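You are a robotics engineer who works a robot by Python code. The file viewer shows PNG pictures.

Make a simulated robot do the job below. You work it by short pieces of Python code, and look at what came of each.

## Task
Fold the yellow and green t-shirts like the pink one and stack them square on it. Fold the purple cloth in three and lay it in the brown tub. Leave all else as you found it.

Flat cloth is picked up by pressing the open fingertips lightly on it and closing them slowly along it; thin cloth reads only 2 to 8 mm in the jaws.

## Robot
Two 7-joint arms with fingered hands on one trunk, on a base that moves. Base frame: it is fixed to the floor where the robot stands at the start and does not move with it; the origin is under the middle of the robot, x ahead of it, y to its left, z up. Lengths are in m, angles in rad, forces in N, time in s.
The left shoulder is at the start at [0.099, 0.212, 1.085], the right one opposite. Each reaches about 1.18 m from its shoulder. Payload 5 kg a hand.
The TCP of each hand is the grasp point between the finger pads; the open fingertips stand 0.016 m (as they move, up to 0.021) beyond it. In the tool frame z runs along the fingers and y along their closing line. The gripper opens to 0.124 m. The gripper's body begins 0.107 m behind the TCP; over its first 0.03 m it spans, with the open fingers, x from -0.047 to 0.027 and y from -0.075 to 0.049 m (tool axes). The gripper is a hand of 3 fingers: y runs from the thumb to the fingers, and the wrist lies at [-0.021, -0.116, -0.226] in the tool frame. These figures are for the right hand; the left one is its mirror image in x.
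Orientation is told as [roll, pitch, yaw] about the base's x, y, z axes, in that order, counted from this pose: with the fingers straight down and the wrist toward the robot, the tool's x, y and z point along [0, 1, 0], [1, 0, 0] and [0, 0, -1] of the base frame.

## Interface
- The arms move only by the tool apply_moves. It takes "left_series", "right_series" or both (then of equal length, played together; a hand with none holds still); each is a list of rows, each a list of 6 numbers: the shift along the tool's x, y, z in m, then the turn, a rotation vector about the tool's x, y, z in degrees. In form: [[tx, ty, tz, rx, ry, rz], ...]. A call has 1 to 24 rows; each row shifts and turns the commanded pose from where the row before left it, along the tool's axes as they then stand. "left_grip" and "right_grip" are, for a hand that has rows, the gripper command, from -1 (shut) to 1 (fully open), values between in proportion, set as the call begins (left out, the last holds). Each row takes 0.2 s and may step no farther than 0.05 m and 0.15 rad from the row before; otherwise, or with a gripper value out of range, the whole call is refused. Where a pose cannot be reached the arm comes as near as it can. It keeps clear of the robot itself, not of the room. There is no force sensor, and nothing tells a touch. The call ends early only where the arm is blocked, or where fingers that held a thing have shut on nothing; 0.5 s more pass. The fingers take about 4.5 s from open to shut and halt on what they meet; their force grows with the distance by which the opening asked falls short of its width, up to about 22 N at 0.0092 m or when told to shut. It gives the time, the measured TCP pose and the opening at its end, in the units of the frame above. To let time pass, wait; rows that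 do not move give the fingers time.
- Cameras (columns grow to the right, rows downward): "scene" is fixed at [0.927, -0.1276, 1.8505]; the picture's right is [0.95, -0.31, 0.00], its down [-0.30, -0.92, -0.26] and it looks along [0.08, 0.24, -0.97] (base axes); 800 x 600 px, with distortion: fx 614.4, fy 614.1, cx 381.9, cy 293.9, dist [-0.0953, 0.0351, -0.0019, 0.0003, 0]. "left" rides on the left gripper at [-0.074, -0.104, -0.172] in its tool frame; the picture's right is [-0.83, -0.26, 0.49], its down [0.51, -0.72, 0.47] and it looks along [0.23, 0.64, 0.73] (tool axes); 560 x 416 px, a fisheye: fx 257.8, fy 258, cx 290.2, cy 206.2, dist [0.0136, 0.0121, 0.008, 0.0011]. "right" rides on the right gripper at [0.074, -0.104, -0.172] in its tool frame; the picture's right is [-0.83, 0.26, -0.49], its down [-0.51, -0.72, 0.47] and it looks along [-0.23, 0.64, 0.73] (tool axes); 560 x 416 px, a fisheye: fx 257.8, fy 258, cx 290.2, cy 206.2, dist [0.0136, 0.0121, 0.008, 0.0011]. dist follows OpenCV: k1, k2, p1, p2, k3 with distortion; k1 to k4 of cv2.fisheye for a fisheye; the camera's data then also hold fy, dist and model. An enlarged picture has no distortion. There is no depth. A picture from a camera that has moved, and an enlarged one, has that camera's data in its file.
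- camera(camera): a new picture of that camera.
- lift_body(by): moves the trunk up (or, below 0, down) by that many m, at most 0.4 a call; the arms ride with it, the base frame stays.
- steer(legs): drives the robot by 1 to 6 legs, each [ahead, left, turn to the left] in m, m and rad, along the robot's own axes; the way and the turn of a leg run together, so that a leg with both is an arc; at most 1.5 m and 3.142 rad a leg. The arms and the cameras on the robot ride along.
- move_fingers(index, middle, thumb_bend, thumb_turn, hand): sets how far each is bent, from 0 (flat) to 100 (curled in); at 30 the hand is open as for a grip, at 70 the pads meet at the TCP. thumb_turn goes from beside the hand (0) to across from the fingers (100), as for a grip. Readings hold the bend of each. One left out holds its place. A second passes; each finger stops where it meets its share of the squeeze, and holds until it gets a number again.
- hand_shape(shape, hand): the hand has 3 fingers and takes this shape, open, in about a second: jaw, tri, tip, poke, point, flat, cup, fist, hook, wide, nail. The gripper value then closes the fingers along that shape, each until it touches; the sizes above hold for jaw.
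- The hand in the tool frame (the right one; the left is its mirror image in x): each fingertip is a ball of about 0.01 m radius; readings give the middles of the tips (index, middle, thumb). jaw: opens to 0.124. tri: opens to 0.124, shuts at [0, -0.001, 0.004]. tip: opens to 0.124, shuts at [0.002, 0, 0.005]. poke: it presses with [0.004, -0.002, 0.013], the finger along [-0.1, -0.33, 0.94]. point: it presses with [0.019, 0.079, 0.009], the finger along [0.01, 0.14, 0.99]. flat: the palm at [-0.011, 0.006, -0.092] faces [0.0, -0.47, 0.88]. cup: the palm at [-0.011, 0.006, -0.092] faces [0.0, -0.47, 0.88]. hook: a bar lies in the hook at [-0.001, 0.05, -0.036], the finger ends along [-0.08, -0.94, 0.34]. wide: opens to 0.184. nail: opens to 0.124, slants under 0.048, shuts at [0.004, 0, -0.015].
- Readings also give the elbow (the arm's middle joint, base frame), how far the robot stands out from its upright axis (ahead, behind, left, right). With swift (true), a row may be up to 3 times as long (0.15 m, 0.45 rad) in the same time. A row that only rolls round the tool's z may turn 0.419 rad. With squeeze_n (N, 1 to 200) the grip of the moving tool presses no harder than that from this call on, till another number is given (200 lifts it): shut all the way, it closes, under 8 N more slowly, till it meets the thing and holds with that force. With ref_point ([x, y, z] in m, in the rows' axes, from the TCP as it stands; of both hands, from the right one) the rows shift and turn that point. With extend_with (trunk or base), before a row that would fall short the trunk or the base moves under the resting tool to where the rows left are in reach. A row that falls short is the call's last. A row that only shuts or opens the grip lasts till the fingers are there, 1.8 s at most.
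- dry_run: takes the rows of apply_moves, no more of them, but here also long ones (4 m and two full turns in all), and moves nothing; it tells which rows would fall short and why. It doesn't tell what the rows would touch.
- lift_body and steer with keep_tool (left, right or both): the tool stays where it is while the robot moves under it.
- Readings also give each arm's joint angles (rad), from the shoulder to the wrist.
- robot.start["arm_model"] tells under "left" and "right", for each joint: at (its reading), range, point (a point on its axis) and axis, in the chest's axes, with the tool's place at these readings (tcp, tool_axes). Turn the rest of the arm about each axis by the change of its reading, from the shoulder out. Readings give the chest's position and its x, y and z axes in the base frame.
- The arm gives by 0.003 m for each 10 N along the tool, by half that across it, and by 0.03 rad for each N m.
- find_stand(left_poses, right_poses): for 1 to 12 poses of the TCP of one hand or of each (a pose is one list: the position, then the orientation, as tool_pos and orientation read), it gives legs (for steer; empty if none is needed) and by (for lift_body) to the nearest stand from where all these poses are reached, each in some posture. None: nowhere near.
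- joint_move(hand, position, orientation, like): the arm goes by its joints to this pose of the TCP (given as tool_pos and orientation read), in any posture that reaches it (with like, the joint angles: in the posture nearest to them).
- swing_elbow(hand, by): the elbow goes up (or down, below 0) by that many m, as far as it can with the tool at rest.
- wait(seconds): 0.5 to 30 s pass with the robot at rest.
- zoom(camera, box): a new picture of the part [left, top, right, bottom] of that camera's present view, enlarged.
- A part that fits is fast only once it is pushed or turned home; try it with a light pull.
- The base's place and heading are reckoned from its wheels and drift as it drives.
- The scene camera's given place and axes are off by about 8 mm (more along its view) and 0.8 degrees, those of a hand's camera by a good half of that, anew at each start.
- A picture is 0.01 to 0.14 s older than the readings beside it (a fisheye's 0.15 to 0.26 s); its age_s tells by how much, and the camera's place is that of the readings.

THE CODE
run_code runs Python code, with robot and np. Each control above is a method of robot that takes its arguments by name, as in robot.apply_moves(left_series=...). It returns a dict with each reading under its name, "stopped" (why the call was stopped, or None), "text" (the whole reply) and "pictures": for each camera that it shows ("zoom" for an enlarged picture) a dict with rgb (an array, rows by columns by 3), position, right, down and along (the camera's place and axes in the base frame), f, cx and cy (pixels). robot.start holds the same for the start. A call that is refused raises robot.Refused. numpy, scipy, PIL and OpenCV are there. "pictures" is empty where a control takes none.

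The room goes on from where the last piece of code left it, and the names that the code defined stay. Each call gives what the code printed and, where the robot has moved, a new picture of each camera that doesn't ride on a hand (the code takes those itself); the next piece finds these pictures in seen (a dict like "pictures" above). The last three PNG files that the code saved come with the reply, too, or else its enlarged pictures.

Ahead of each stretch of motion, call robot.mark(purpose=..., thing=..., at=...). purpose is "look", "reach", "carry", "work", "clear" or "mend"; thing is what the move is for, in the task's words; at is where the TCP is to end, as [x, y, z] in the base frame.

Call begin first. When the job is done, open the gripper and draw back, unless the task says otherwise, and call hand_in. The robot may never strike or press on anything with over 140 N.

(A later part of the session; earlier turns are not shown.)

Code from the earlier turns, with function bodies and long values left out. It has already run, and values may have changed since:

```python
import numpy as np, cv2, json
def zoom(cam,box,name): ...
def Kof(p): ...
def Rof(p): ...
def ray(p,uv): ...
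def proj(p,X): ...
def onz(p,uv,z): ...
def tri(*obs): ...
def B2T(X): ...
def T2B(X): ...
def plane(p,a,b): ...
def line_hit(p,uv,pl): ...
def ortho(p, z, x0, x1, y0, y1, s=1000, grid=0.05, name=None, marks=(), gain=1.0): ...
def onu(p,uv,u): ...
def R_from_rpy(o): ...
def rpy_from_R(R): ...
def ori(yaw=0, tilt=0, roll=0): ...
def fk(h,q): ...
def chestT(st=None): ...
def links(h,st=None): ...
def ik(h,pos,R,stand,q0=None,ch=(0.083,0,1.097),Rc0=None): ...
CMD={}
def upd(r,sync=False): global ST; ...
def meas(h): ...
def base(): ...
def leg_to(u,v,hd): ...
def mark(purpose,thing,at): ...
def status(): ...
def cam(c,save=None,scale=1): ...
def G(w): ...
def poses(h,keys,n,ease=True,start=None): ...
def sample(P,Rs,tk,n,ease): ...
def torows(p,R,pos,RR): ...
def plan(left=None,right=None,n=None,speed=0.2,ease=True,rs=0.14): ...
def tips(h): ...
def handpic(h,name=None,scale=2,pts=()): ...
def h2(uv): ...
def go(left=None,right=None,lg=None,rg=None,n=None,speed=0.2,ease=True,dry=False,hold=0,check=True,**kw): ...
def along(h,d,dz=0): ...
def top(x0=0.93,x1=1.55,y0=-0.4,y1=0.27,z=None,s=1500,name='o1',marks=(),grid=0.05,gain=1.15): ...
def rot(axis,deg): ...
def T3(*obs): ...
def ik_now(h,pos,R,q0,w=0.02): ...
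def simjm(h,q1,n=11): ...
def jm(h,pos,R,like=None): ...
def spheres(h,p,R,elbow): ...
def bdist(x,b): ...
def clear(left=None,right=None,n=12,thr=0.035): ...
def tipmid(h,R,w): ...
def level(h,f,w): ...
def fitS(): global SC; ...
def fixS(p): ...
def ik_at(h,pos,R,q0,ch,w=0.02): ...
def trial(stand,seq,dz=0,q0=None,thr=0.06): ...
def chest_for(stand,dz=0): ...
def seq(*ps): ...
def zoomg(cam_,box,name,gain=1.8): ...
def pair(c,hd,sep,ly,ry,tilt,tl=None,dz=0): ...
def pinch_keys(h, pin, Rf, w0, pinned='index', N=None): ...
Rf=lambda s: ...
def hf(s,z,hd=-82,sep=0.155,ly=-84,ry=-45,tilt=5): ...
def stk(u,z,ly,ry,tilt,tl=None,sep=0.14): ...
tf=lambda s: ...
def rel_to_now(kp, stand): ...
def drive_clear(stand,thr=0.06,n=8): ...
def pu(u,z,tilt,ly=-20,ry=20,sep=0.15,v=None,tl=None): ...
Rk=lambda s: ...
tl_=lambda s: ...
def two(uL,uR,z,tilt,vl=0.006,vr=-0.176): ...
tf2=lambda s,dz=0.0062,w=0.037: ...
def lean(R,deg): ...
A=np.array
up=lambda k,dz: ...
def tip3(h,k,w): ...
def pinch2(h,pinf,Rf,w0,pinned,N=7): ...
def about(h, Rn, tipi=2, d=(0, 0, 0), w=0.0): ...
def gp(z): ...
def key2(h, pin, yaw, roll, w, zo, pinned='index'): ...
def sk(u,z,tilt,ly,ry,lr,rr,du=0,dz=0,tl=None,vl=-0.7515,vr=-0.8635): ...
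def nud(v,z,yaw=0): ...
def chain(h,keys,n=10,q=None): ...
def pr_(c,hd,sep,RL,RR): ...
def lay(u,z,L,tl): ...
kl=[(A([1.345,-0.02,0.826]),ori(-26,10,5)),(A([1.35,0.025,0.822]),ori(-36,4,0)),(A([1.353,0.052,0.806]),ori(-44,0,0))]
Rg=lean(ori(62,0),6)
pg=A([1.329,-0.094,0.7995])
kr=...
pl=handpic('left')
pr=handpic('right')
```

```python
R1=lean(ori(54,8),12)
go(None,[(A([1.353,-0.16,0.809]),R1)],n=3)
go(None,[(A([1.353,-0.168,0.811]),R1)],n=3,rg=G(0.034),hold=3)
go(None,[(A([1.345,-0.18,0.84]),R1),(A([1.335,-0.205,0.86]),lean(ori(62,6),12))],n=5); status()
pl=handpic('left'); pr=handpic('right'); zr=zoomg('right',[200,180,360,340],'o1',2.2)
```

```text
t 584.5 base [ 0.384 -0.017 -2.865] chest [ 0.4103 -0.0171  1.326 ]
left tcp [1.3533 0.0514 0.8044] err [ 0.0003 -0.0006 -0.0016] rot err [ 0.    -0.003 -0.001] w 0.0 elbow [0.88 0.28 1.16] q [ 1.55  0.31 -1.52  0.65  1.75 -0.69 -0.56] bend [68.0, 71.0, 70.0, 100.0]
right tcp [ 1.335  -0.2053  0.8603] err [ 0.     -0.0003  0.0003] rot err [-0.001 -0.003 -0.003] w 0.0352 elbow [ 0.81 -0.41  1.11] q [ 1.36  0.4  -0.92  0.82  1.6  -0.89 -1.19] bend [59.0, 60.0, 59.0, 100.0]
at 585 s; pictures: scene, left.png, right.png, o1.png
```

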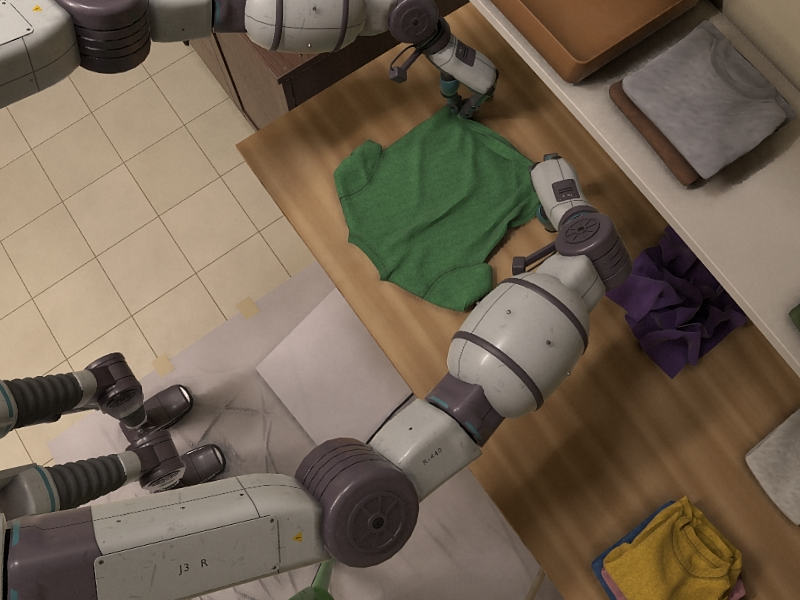

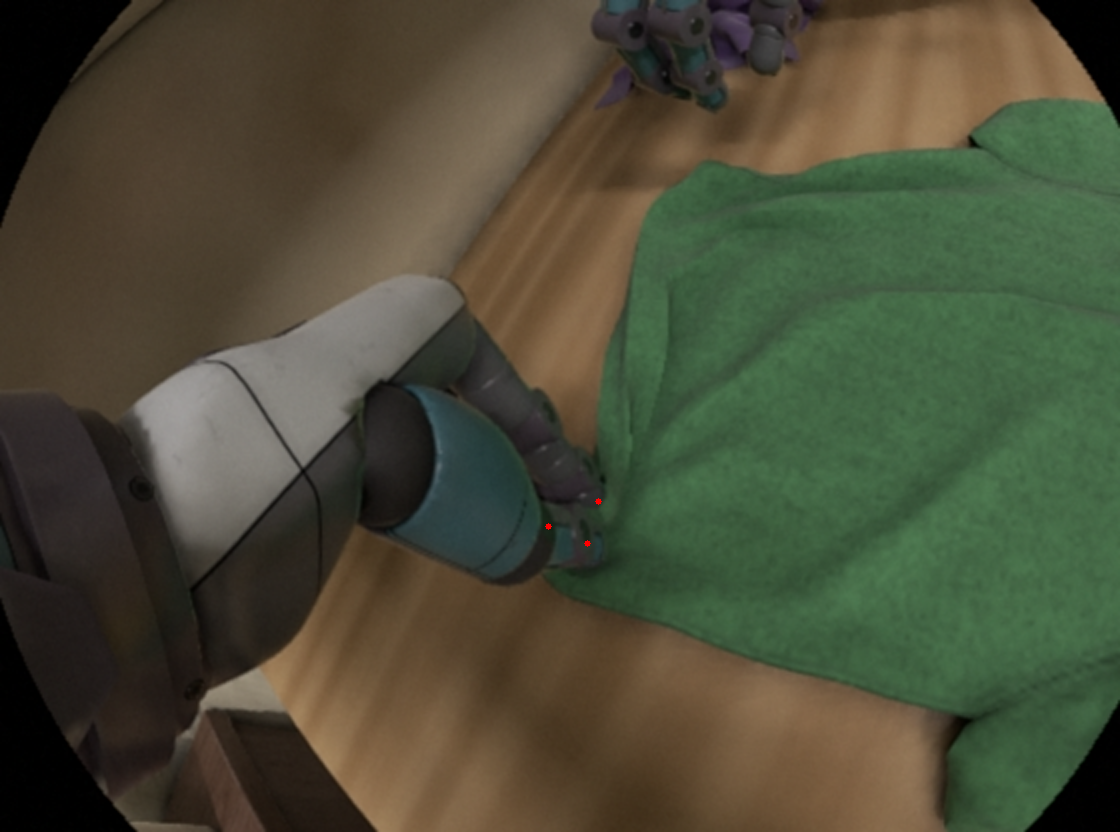

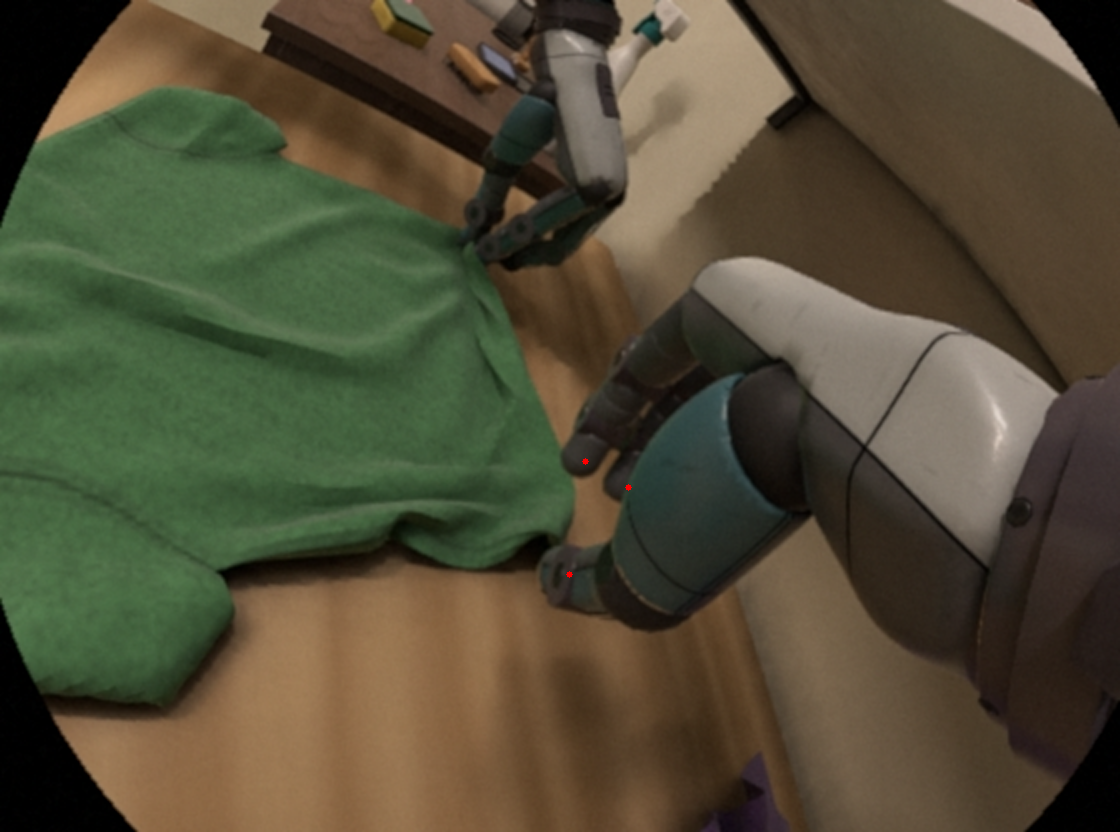

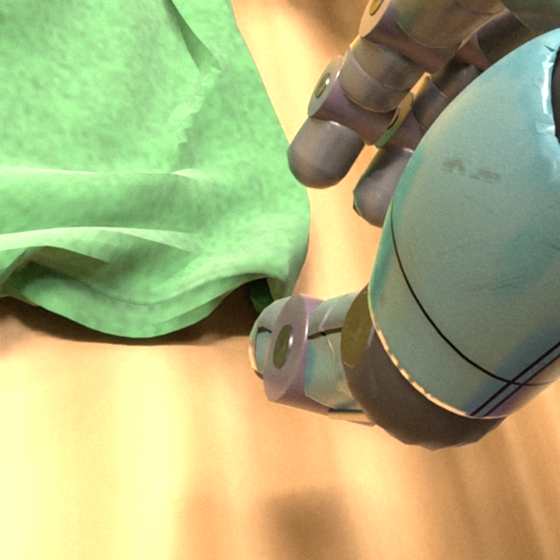

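```python
b_l=[about('left',ori(-44,2,0),2,(0.004,-0.002,0.004),0.016),about('left',ori(-44,4,0),2,(0.010,-0.004,0.008),0.03)]
for k,w in zip(b_l,(0.016,0.03)): print(tip3('left',k,w).tolist())
kl=[(b_l[1][0]+A([-0.005,0.01,0.03]),lean(ori(-48,4),4)),(A([1.335,0.085,0.86]),lean(ori(-68,4),12))]
clear(b_l+kl,None,n=10,thr=0.04)
go(b_l,None,lg=G(0.034),n=5,ease=False,hold=1); go(kl,None,n=6); status()
top(0.95,1.45,-0.35,0.2,gain=1.5,s=1800); pl=handpic('left'); pr=handpic('right')
```

```text
[[1.3694, 0.0254, 0.8064], [1.3868, 0.0434, 0.8062], [1.3498, 0.0569, 0.8064]]
[[1.3855, 0.0138, 0.8127], [1.4029, 0.0317, 0.8125], [1.3558, 0.0549, 0.8104]]
left end q [ 1.5   0.49 -1.35  0.9   1.88 -0.74 -1.13] elbow [0.86 0.37 1.16]
right end q [ 1.36  0.4  -0.92  0.82  1.6  -0.89 -1.19] elbow [ 0.81 -0.41  1.11]
clear N 10 {('left', 'wrist', 'shelf'): (0.007, 3), ('left', 'wrist', 'tub'): (0.024, 4), ('left', 'w7', 'shelf'): (0.038, 5)}
t 587.7 base [ 0.384 -0.017 -2.865] chest [ 0.4101 -0.017   1.3263]
left tcp [1.3361 0.0847 0.859 ] err [ 0.0011 -0.0003 -0.001 ] rot err [-0.004 -0.005 -0.005] w 0.0352 elbow [0.86 0.37 1.16] q [ 1.5   0.49 -1.34  0.89  1.88 -0.74 -1.15] bend [59.0, 59.0, 58.0, 100.0]
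right tcp [ 1.3351 -0.2051  0.8603] err [ 0.0001 -0.0001  0.0003] rot err [-0.001 -0.003 -0.003] w 0.0352 elbow [ 0.81 -0.41  1.11] q [ 1.36  0.39 -0.92  0.81  1.6  -0.89 -1.19] bend [59.0, 60.0, 59.0, 100.0]
at 588 s; pictures: scene, o1.png, left.png, right.png
```

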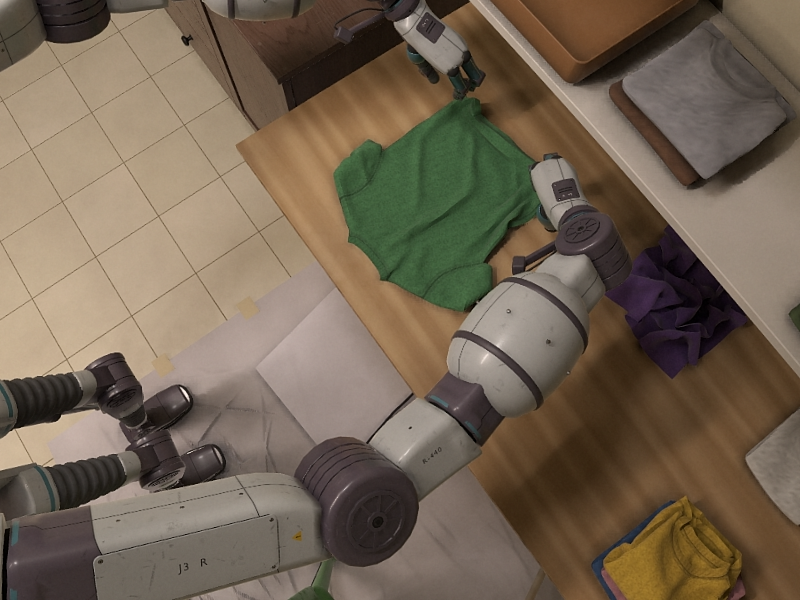

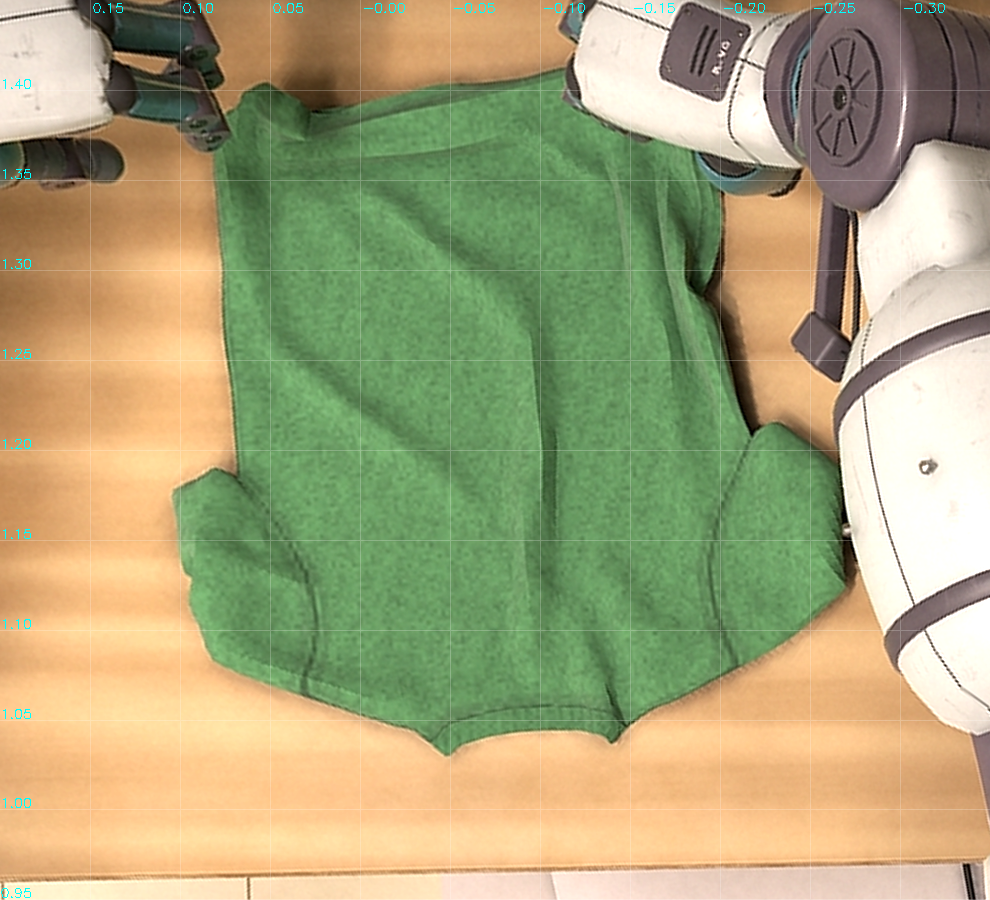

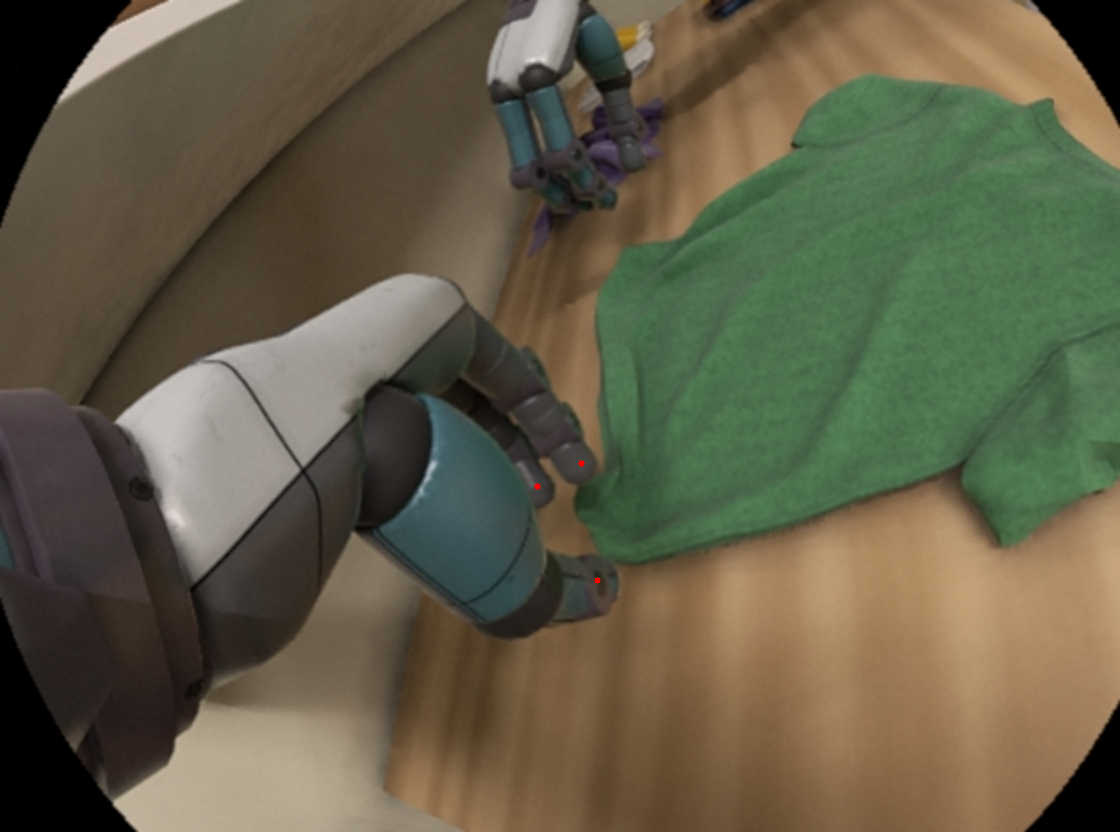

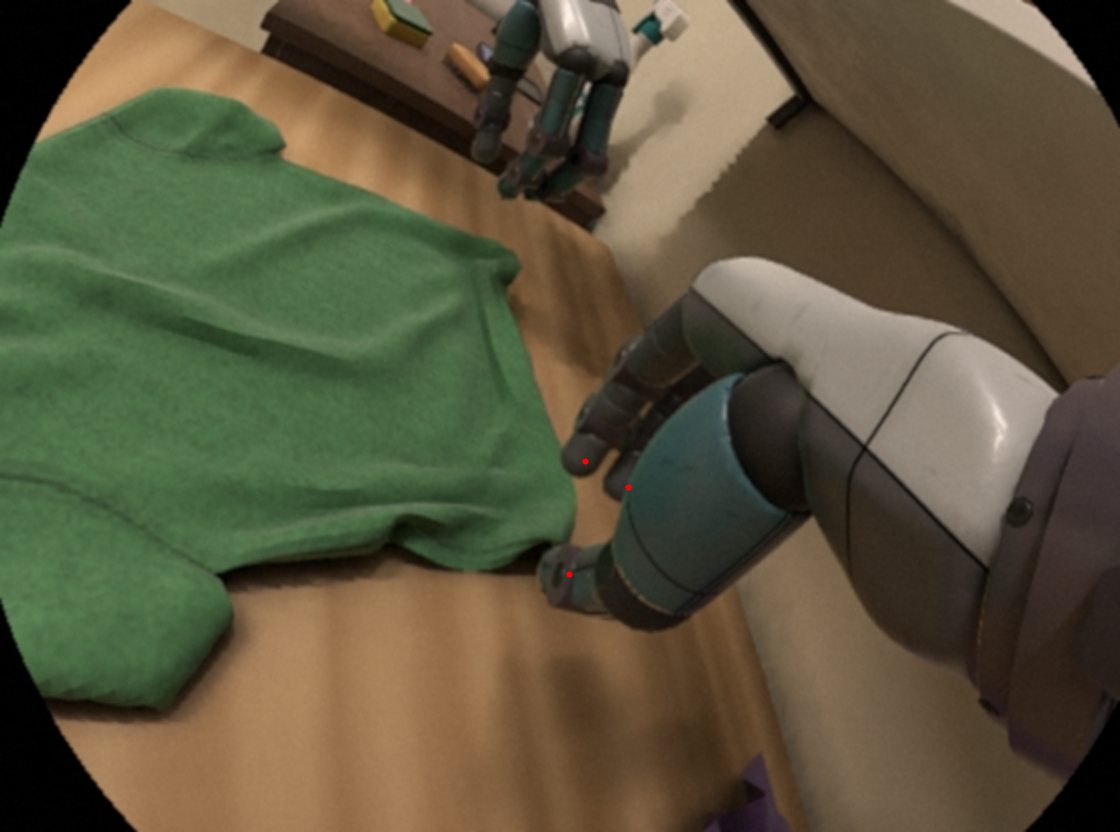

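```python
kl=[(A([1.22,0.095,0.875]),lean(ori(-70,2),5)),(A([1.115,0.085,0.86]),ori(-72,0))]
kr=[(A([1.23,-0.245,0.875]),lean(ori(66,3),5)),(A([1.13,-0.268,0.86]),ori(72,0))]
clear(kl,kr,n=8,thr=0.04)
mark('reach','green t-shirt: both sleeves',tuple(kr[-1][0]))
go(kl,kr,n=9,lg=G(0.038),rg=G(0.038)); status(); pl=handpic('left',name='l_'); pr=handpic('right',name='r_')
ortho(pl,0.786,1.0,1.25,-0.1,0.16,s=2800,name='o1',grid=0.02,gain=1.6); ortho(pr,0.786,1.0,1.25,-0.34,-0.08,s=2800,name='o2',grid=0.02,gain=1.6)
```

```text
left end q [ 1.53  0.81 -1.54  1.57  1.67 -0.77 -0.6 ] elbow [0.79 0.5  1.19]
right end q [ 1.23  0.76 -1.01  1.4   1.6  -1.12 -0.92] elbow [ 0.7  -0.55  1.11]
clear N 8 {('left', 'wrist', 'shelf'): (0.034, 0)}
t 590.0 base [ 0.384 -0.017 -2.865] chest [ 0.4095 -0.0172  1.3271]
left tcp [1.1151 0.0847 0.8585] err [ 0.0001 -0.0003 -0.0015] rot err [-0.003 -0.003  0.001] w 0.0387 elbow [0.79 0.5  1.2 ] q [ 1.54  0.81 -1.56  1.57  1.68 -0.76 -0.6 ] bend [58.0, 58.0, 57.0, 100.0]
right tcp [ 1.1301 -0.2678  0.8605] err [0.0001 0.0002 0.0005] rot err [ 0.    -0.005 -0.001] w 0.0394 elbow [ 0.7  -0.55  1.11] q [ 1.23  0.76 -1.01  1.4   1.6  -1.12 -0.92] bend [58.0, 58.0, 57.0, 100.0]
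at 590 s; pictures: scene, r_.png, o1.png, o2.png
```

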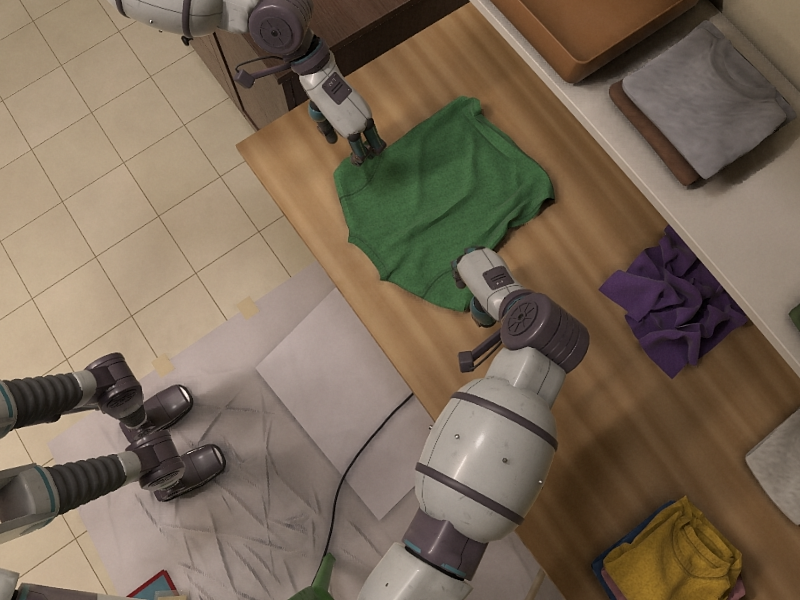

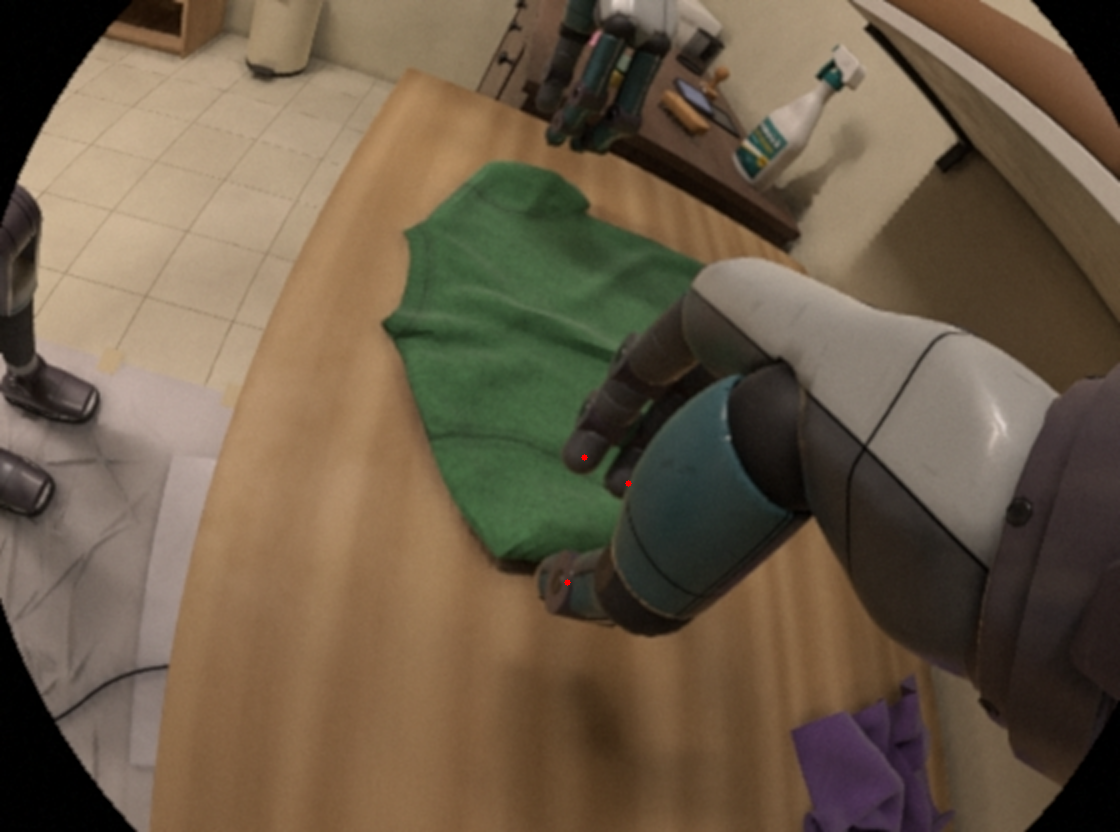

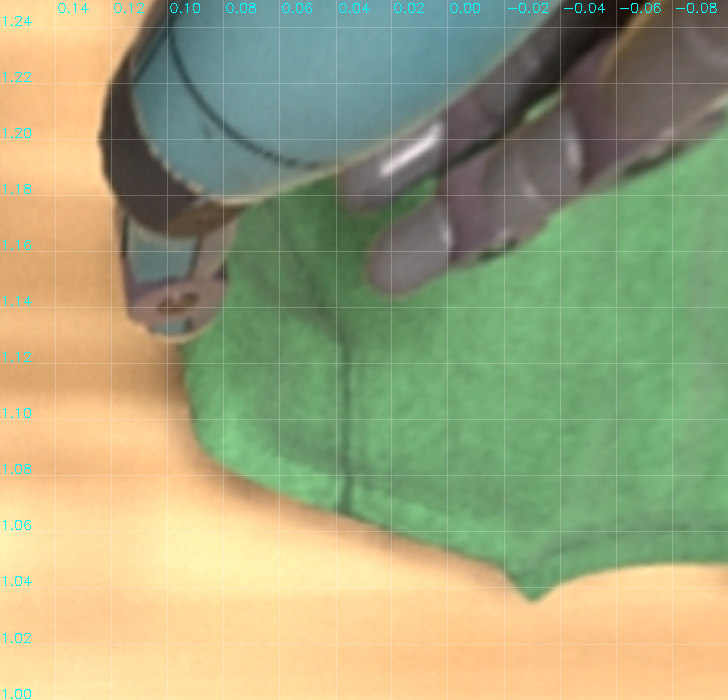

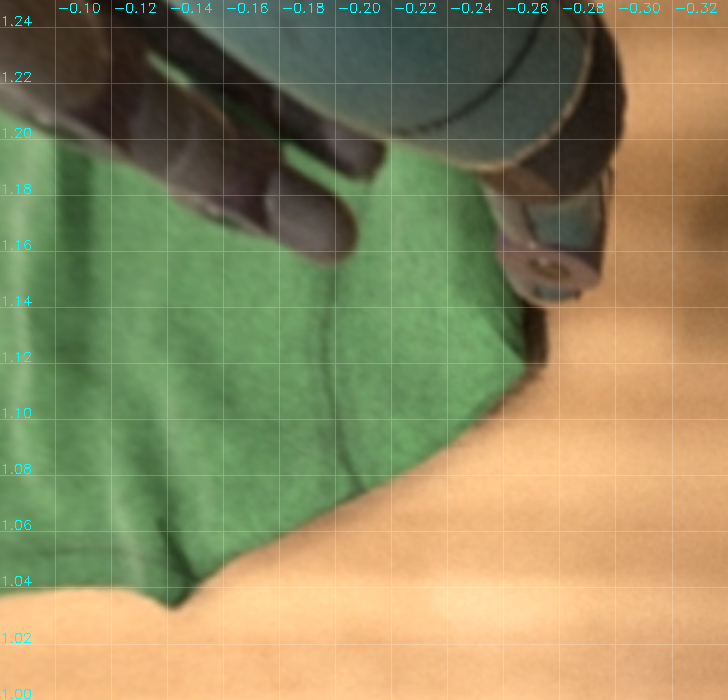

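```python
status()
```

```text
t 590.0 base [ 0.384 -0.017 -2.865] chest [ 0.4095 -0.0172  1.3271]
left tcp [1.1151 0.0847 0.8585] err [ 0.0001 -0.0003 -0.0015] rot err [-0.003 -0.003  0.001] w 0.0387 elbow [0.79 0.5  1.2 ] q [ 1.54  0.81 -1.56  1.57  1.68 -0.76 -0.6 ] bend [58.0, 58.0, 57.0, 100.0]
right tcp [ 1.1301 -0.2678  0.8605] err [0.0001 0.0002 0.0005] rot err [ 0.    -0.005 -0.001] w 0.0394 elbow [ 0.7  -0.55  1.11] q [ 1.23  0.76 -1.01  1.4   1.6  -1.12 -0.92] bend [58.0, 58.0, 57.0, 100.0]
at 590 s; pictures: none, as the robot has not moved
```

```python
p=top(0.93,1.5,-0.36,0.24,name='o1',gain=1.3)
pl=handpic('left'); pr=handpic('right')
```

```text
at 590 s; pictures: o1.png, left.png, right.png
```

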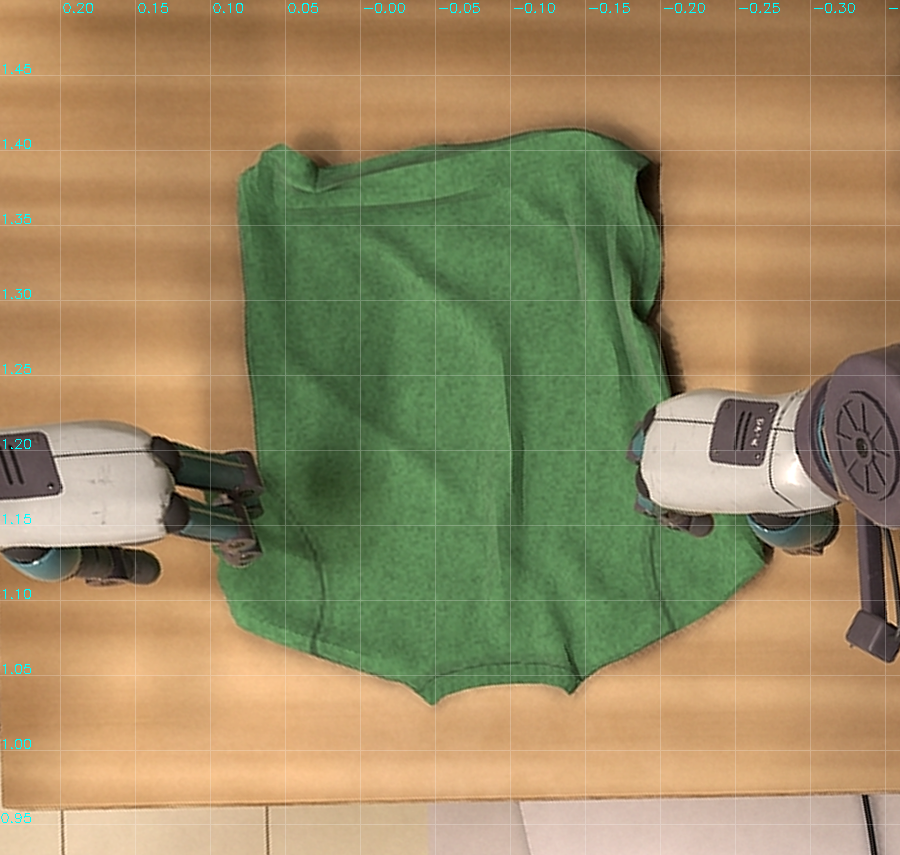

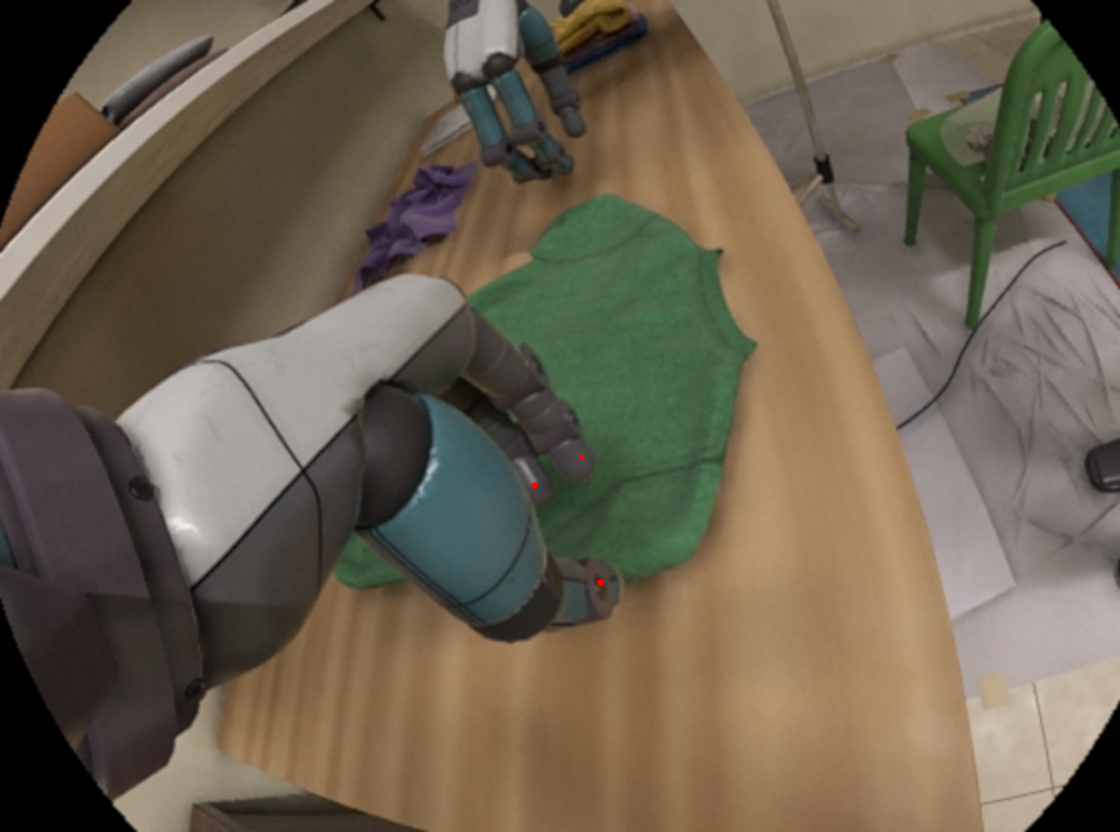

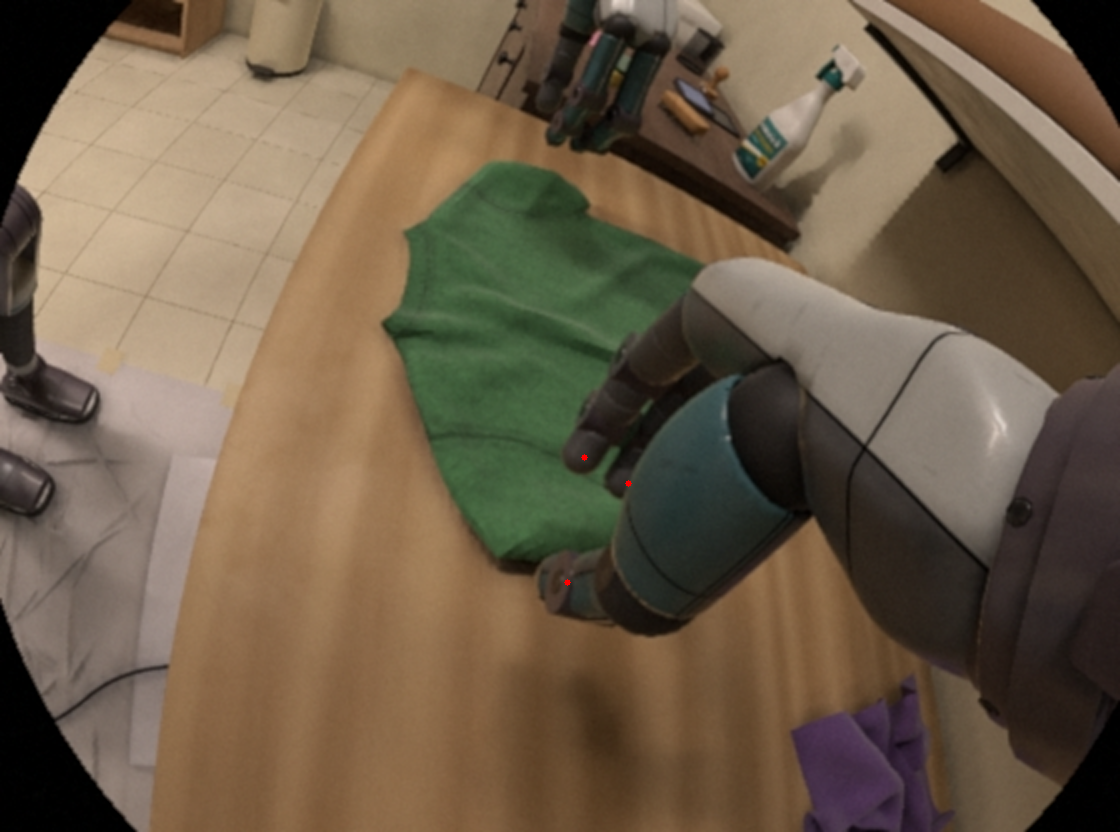

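```python
ws=np.linspace(0.036,0,8)
KL=[key2('left',A([1.105,0.058,0.7935]),-72,0,w,0.788)[0] for w in ws]
KR=[key2('right',A([1.124,-0.232,0.7935]),72,0,w,0.788)[0] for w in ws]
for h,K in(('left',KL),('right',KR)):
    print(h,tip3(h,K[0],0.036),tip3(h,K[-1],0),sep='\n')
print(key2('left',A([1.105,0.058,0.7935]),-72,0,0.036,0.788)[1],key2('left',A([1.105,0.058,0.7935]),-72,0,0.0,0.788)[1])
clear([KL[0]],[KR[0]])
im=ortho(pl,0.785,1.0,1.25,-0.08,0.17,s=2500,grid=0.05,name='ol',gain=1.5,marks=[t[:2] for t in tip3('left',KL[0],0.036)])
im=ortho(pr,0.785,1.0,1.25,-0.35,-0.1,s=2500,grid=0.05,name='or',gain=1.5,marks=[t[:2] for t in tip3('right',KR[0],0.036)])
```

```text
left
[[1.105  0.058  0.7935]
 [1.1288 0.0657 0.7933]
 [1.0963 0.1138 0.788 ]]
[[1.105  0.058  0.7935]
 [1.1288 0.0657 0.7933]
 [1.1076 0.0791 0.788 ]]
right
[[ 1.124  -0.232   0.7935]
 [ 1.1478 -0.2397  0.7933]
 [ 1.1153 -0.2878  0.788 ]]
[[ 1.124  -0.232   0.7935]
 [ 1.1478 -0.2397  0.7933]
 [ 1.1266 -0.2531  0.788 ]]
6.862631393829519 19.366227334172635
left end q [ 1.39  0.82 -1.5   1.52  1.79 -0.63 -0.82] elbow [0.76 0.5  1.15]
right end q [ 1.11  0.73 -0.96  1.32  1.7  -1.02 -1.1 ] elbow [ 0.68 -0.54  1.07]
clear N 12 {}
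at 590 s; pictures: ol.png, or.png
```

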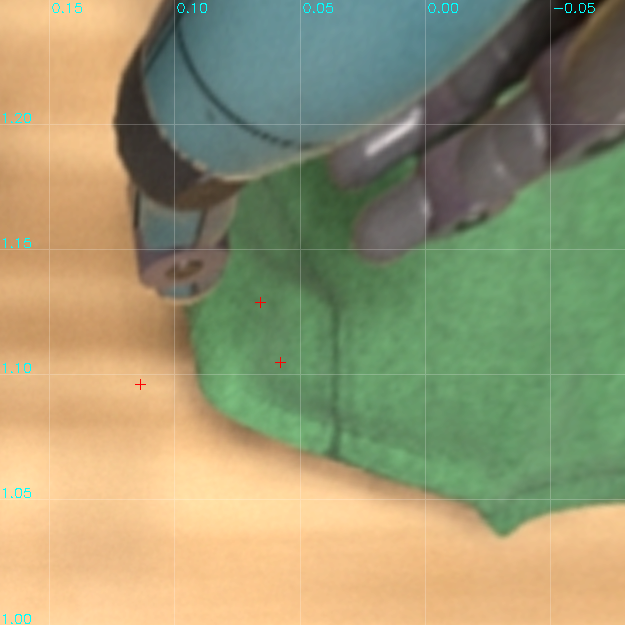

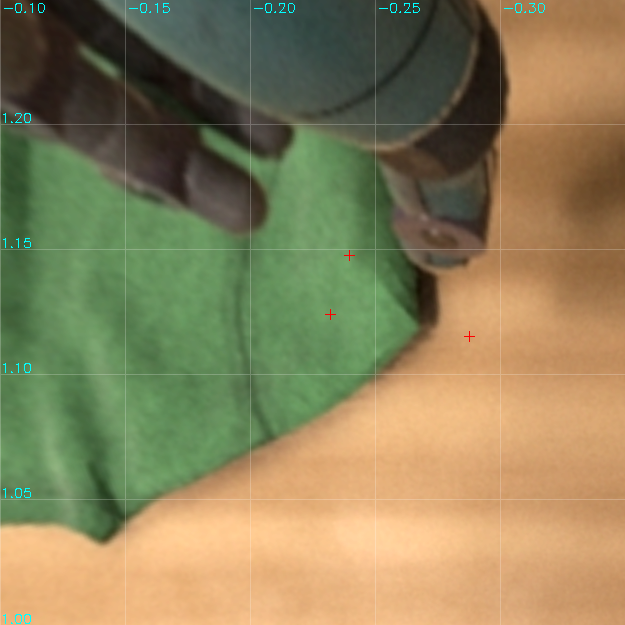

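```python
KL=[key2('left',A([1.106,0.059,0.795]),-72,0,w,0.788)[0] for w in ws]
KR=[key2('right',A([1.125,-0.233,0.795]),72,0,w,0.788)[0] for w in ws]
mark('reach','green t-shirt sleeves',KL[0][0])
go([KL[0]],[KR[0]],speed=0.12)
go(KL[1:],KR[1:],lg=-1,rg=-1,n=7,ease=False,hold=3)
status()
print(tips('left').round(4),tips('right').round(4))
pl=handpic('left'); pr=handpic('right')
```

```text
t 593.6 base [ 0.384 -0.017 -2.865] chest [ 0.4085 -0.0171  1.3259]
left tcp [1.1113 0.0724 0.798 ] err [0.0002 0.     0.0027] rot err [-0.003 -0.003  0.001] w 0.0 elbow [0.72 0.5  1.09] q [ 1.14  0.81 -1.21  1.46  2.14 -0.59 -1.27] bend [68.0, 71.0, 70.0, 100.0]
right tcp [ 1.1294 -0.2467  0.8004] err [-0.0007 -0.0004  0.0051] rot err [ 0.001 -0.002 -0.004] w 0.0 elbow [ 0.66 -0.53  1.03] q [ 0.99  0.7  -0.79  1.24  1.97 -1.   -1.38] bend [67.0, 71.0, 70.0, 100.0]
[[1.1062 0.0635 0.7947]
 [1.1267 0.0737 0.7942]
 [1.108  0.0809 0.7899]] [[ 1.1276 -0.2381  0.7982]
 [ 1.1456 -0.247   0.798 ]
 [ 1.1288 -0.2564  0.7917]]
at 594 s; pictures: scene, left.png, right.png
```

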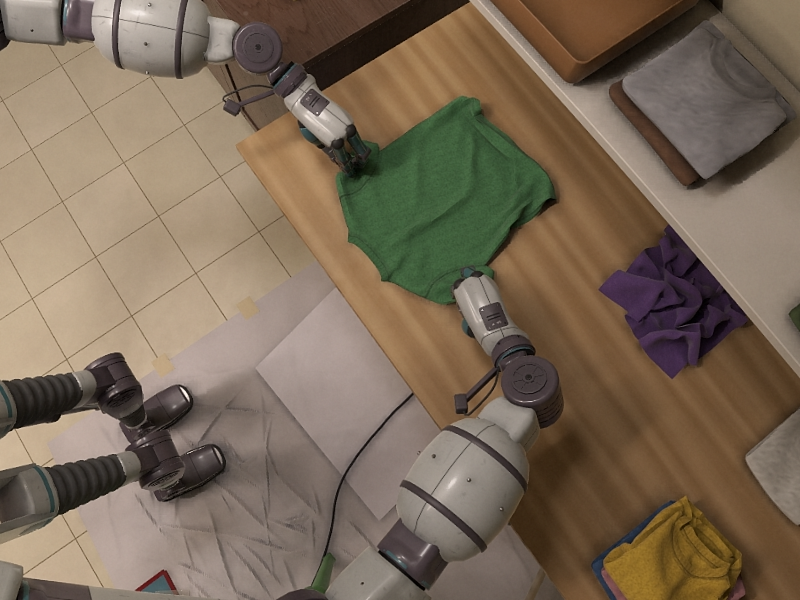

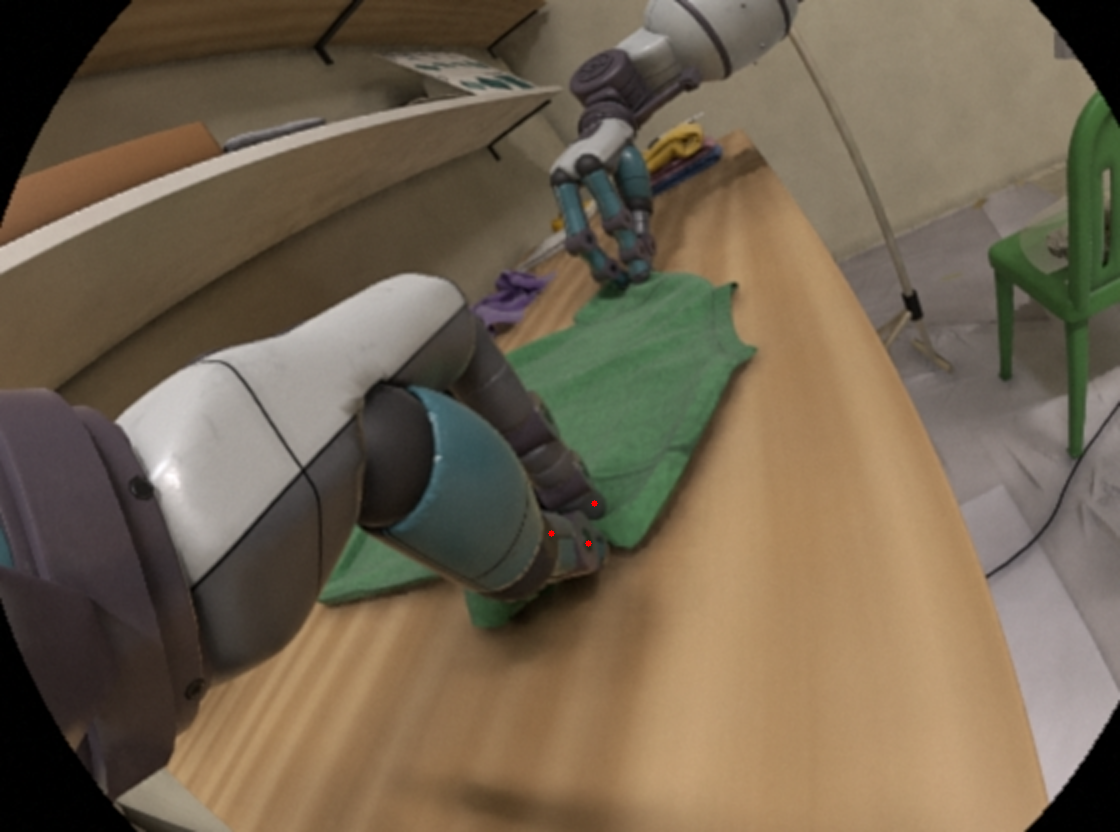

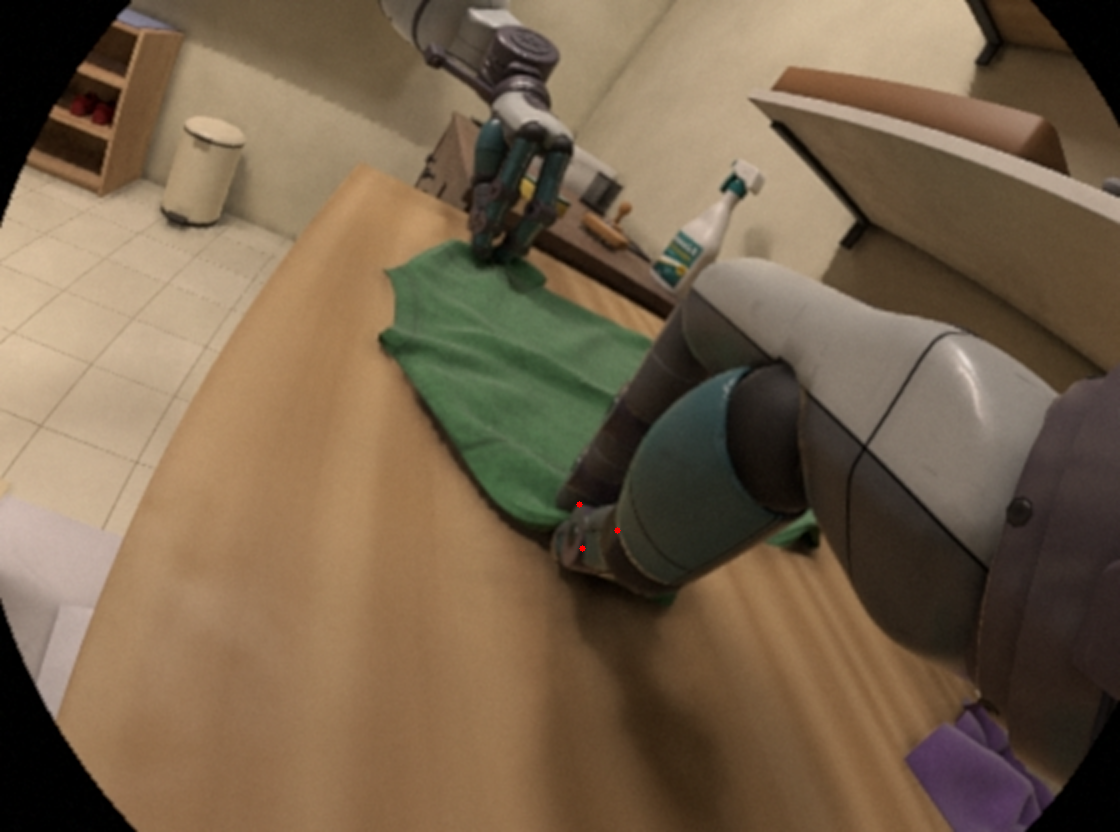

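```python
kl=(CMD['left'][0]+A([-0.036,0.026,0.008]),CMD['left'][1])
kr=(CMD['right'][0]+A([-0.059,0.018,0.009]),CMD['right'][1])
clear([kl],[kr])
mark('work','green t-shirt',kl[0])
go([up(CMD['left'],0.007),kl],[up(CMD['right'],0.008),kr],speed=0.06)
status()
p=top(0.93,1.5,-0.36,0.24,name='o1',gain=1.3)
pl=handpic('left'); pr=handpic('right')
```

```text
left end q [ 1.1   0.9  -1.2   1.57  2.14 -0.57 -1.27] elbow [0.69 0.54 1.1 ]
right end q [ 0.9   0.79 -0.79  1.46  1.95 -0.91 -1.29] elbow [ 0.61 -0.56  1.03]
clear N 12 {}
t 595.9 base [ 0.384 -0.017 -2.865] chest [ 0.4097 -0.0173  1.3263]
left tcp [1.0754 0.0984 0.8028] err [ 0.0003  0.0001 -0.0005] rot err [-0.004 -0.001  0.001] w 0.0 elbow [0.69 0.54 1.1 ] q [ 1.1   0.9  -1.2   1.57  2.15 -0.57 -1.28] bend [68.0, 71.0, 70.0, 100.0]
right tcp [ 1.0713 -0.2279  0.8045] err [0.0002 0.0005 0.0002] rot err [-0.003 -0.004 -0.005] w 0.0 elbow [ 0.61 -0.56  1.03] q [ 0.89  0.79 -0.79  1.46  1.94 -0.9  -1.29] bend [67.0, 71.0, 70.0, 100.0]
at 596 s; pictures: scene, o1.png, left.png, right.png
```

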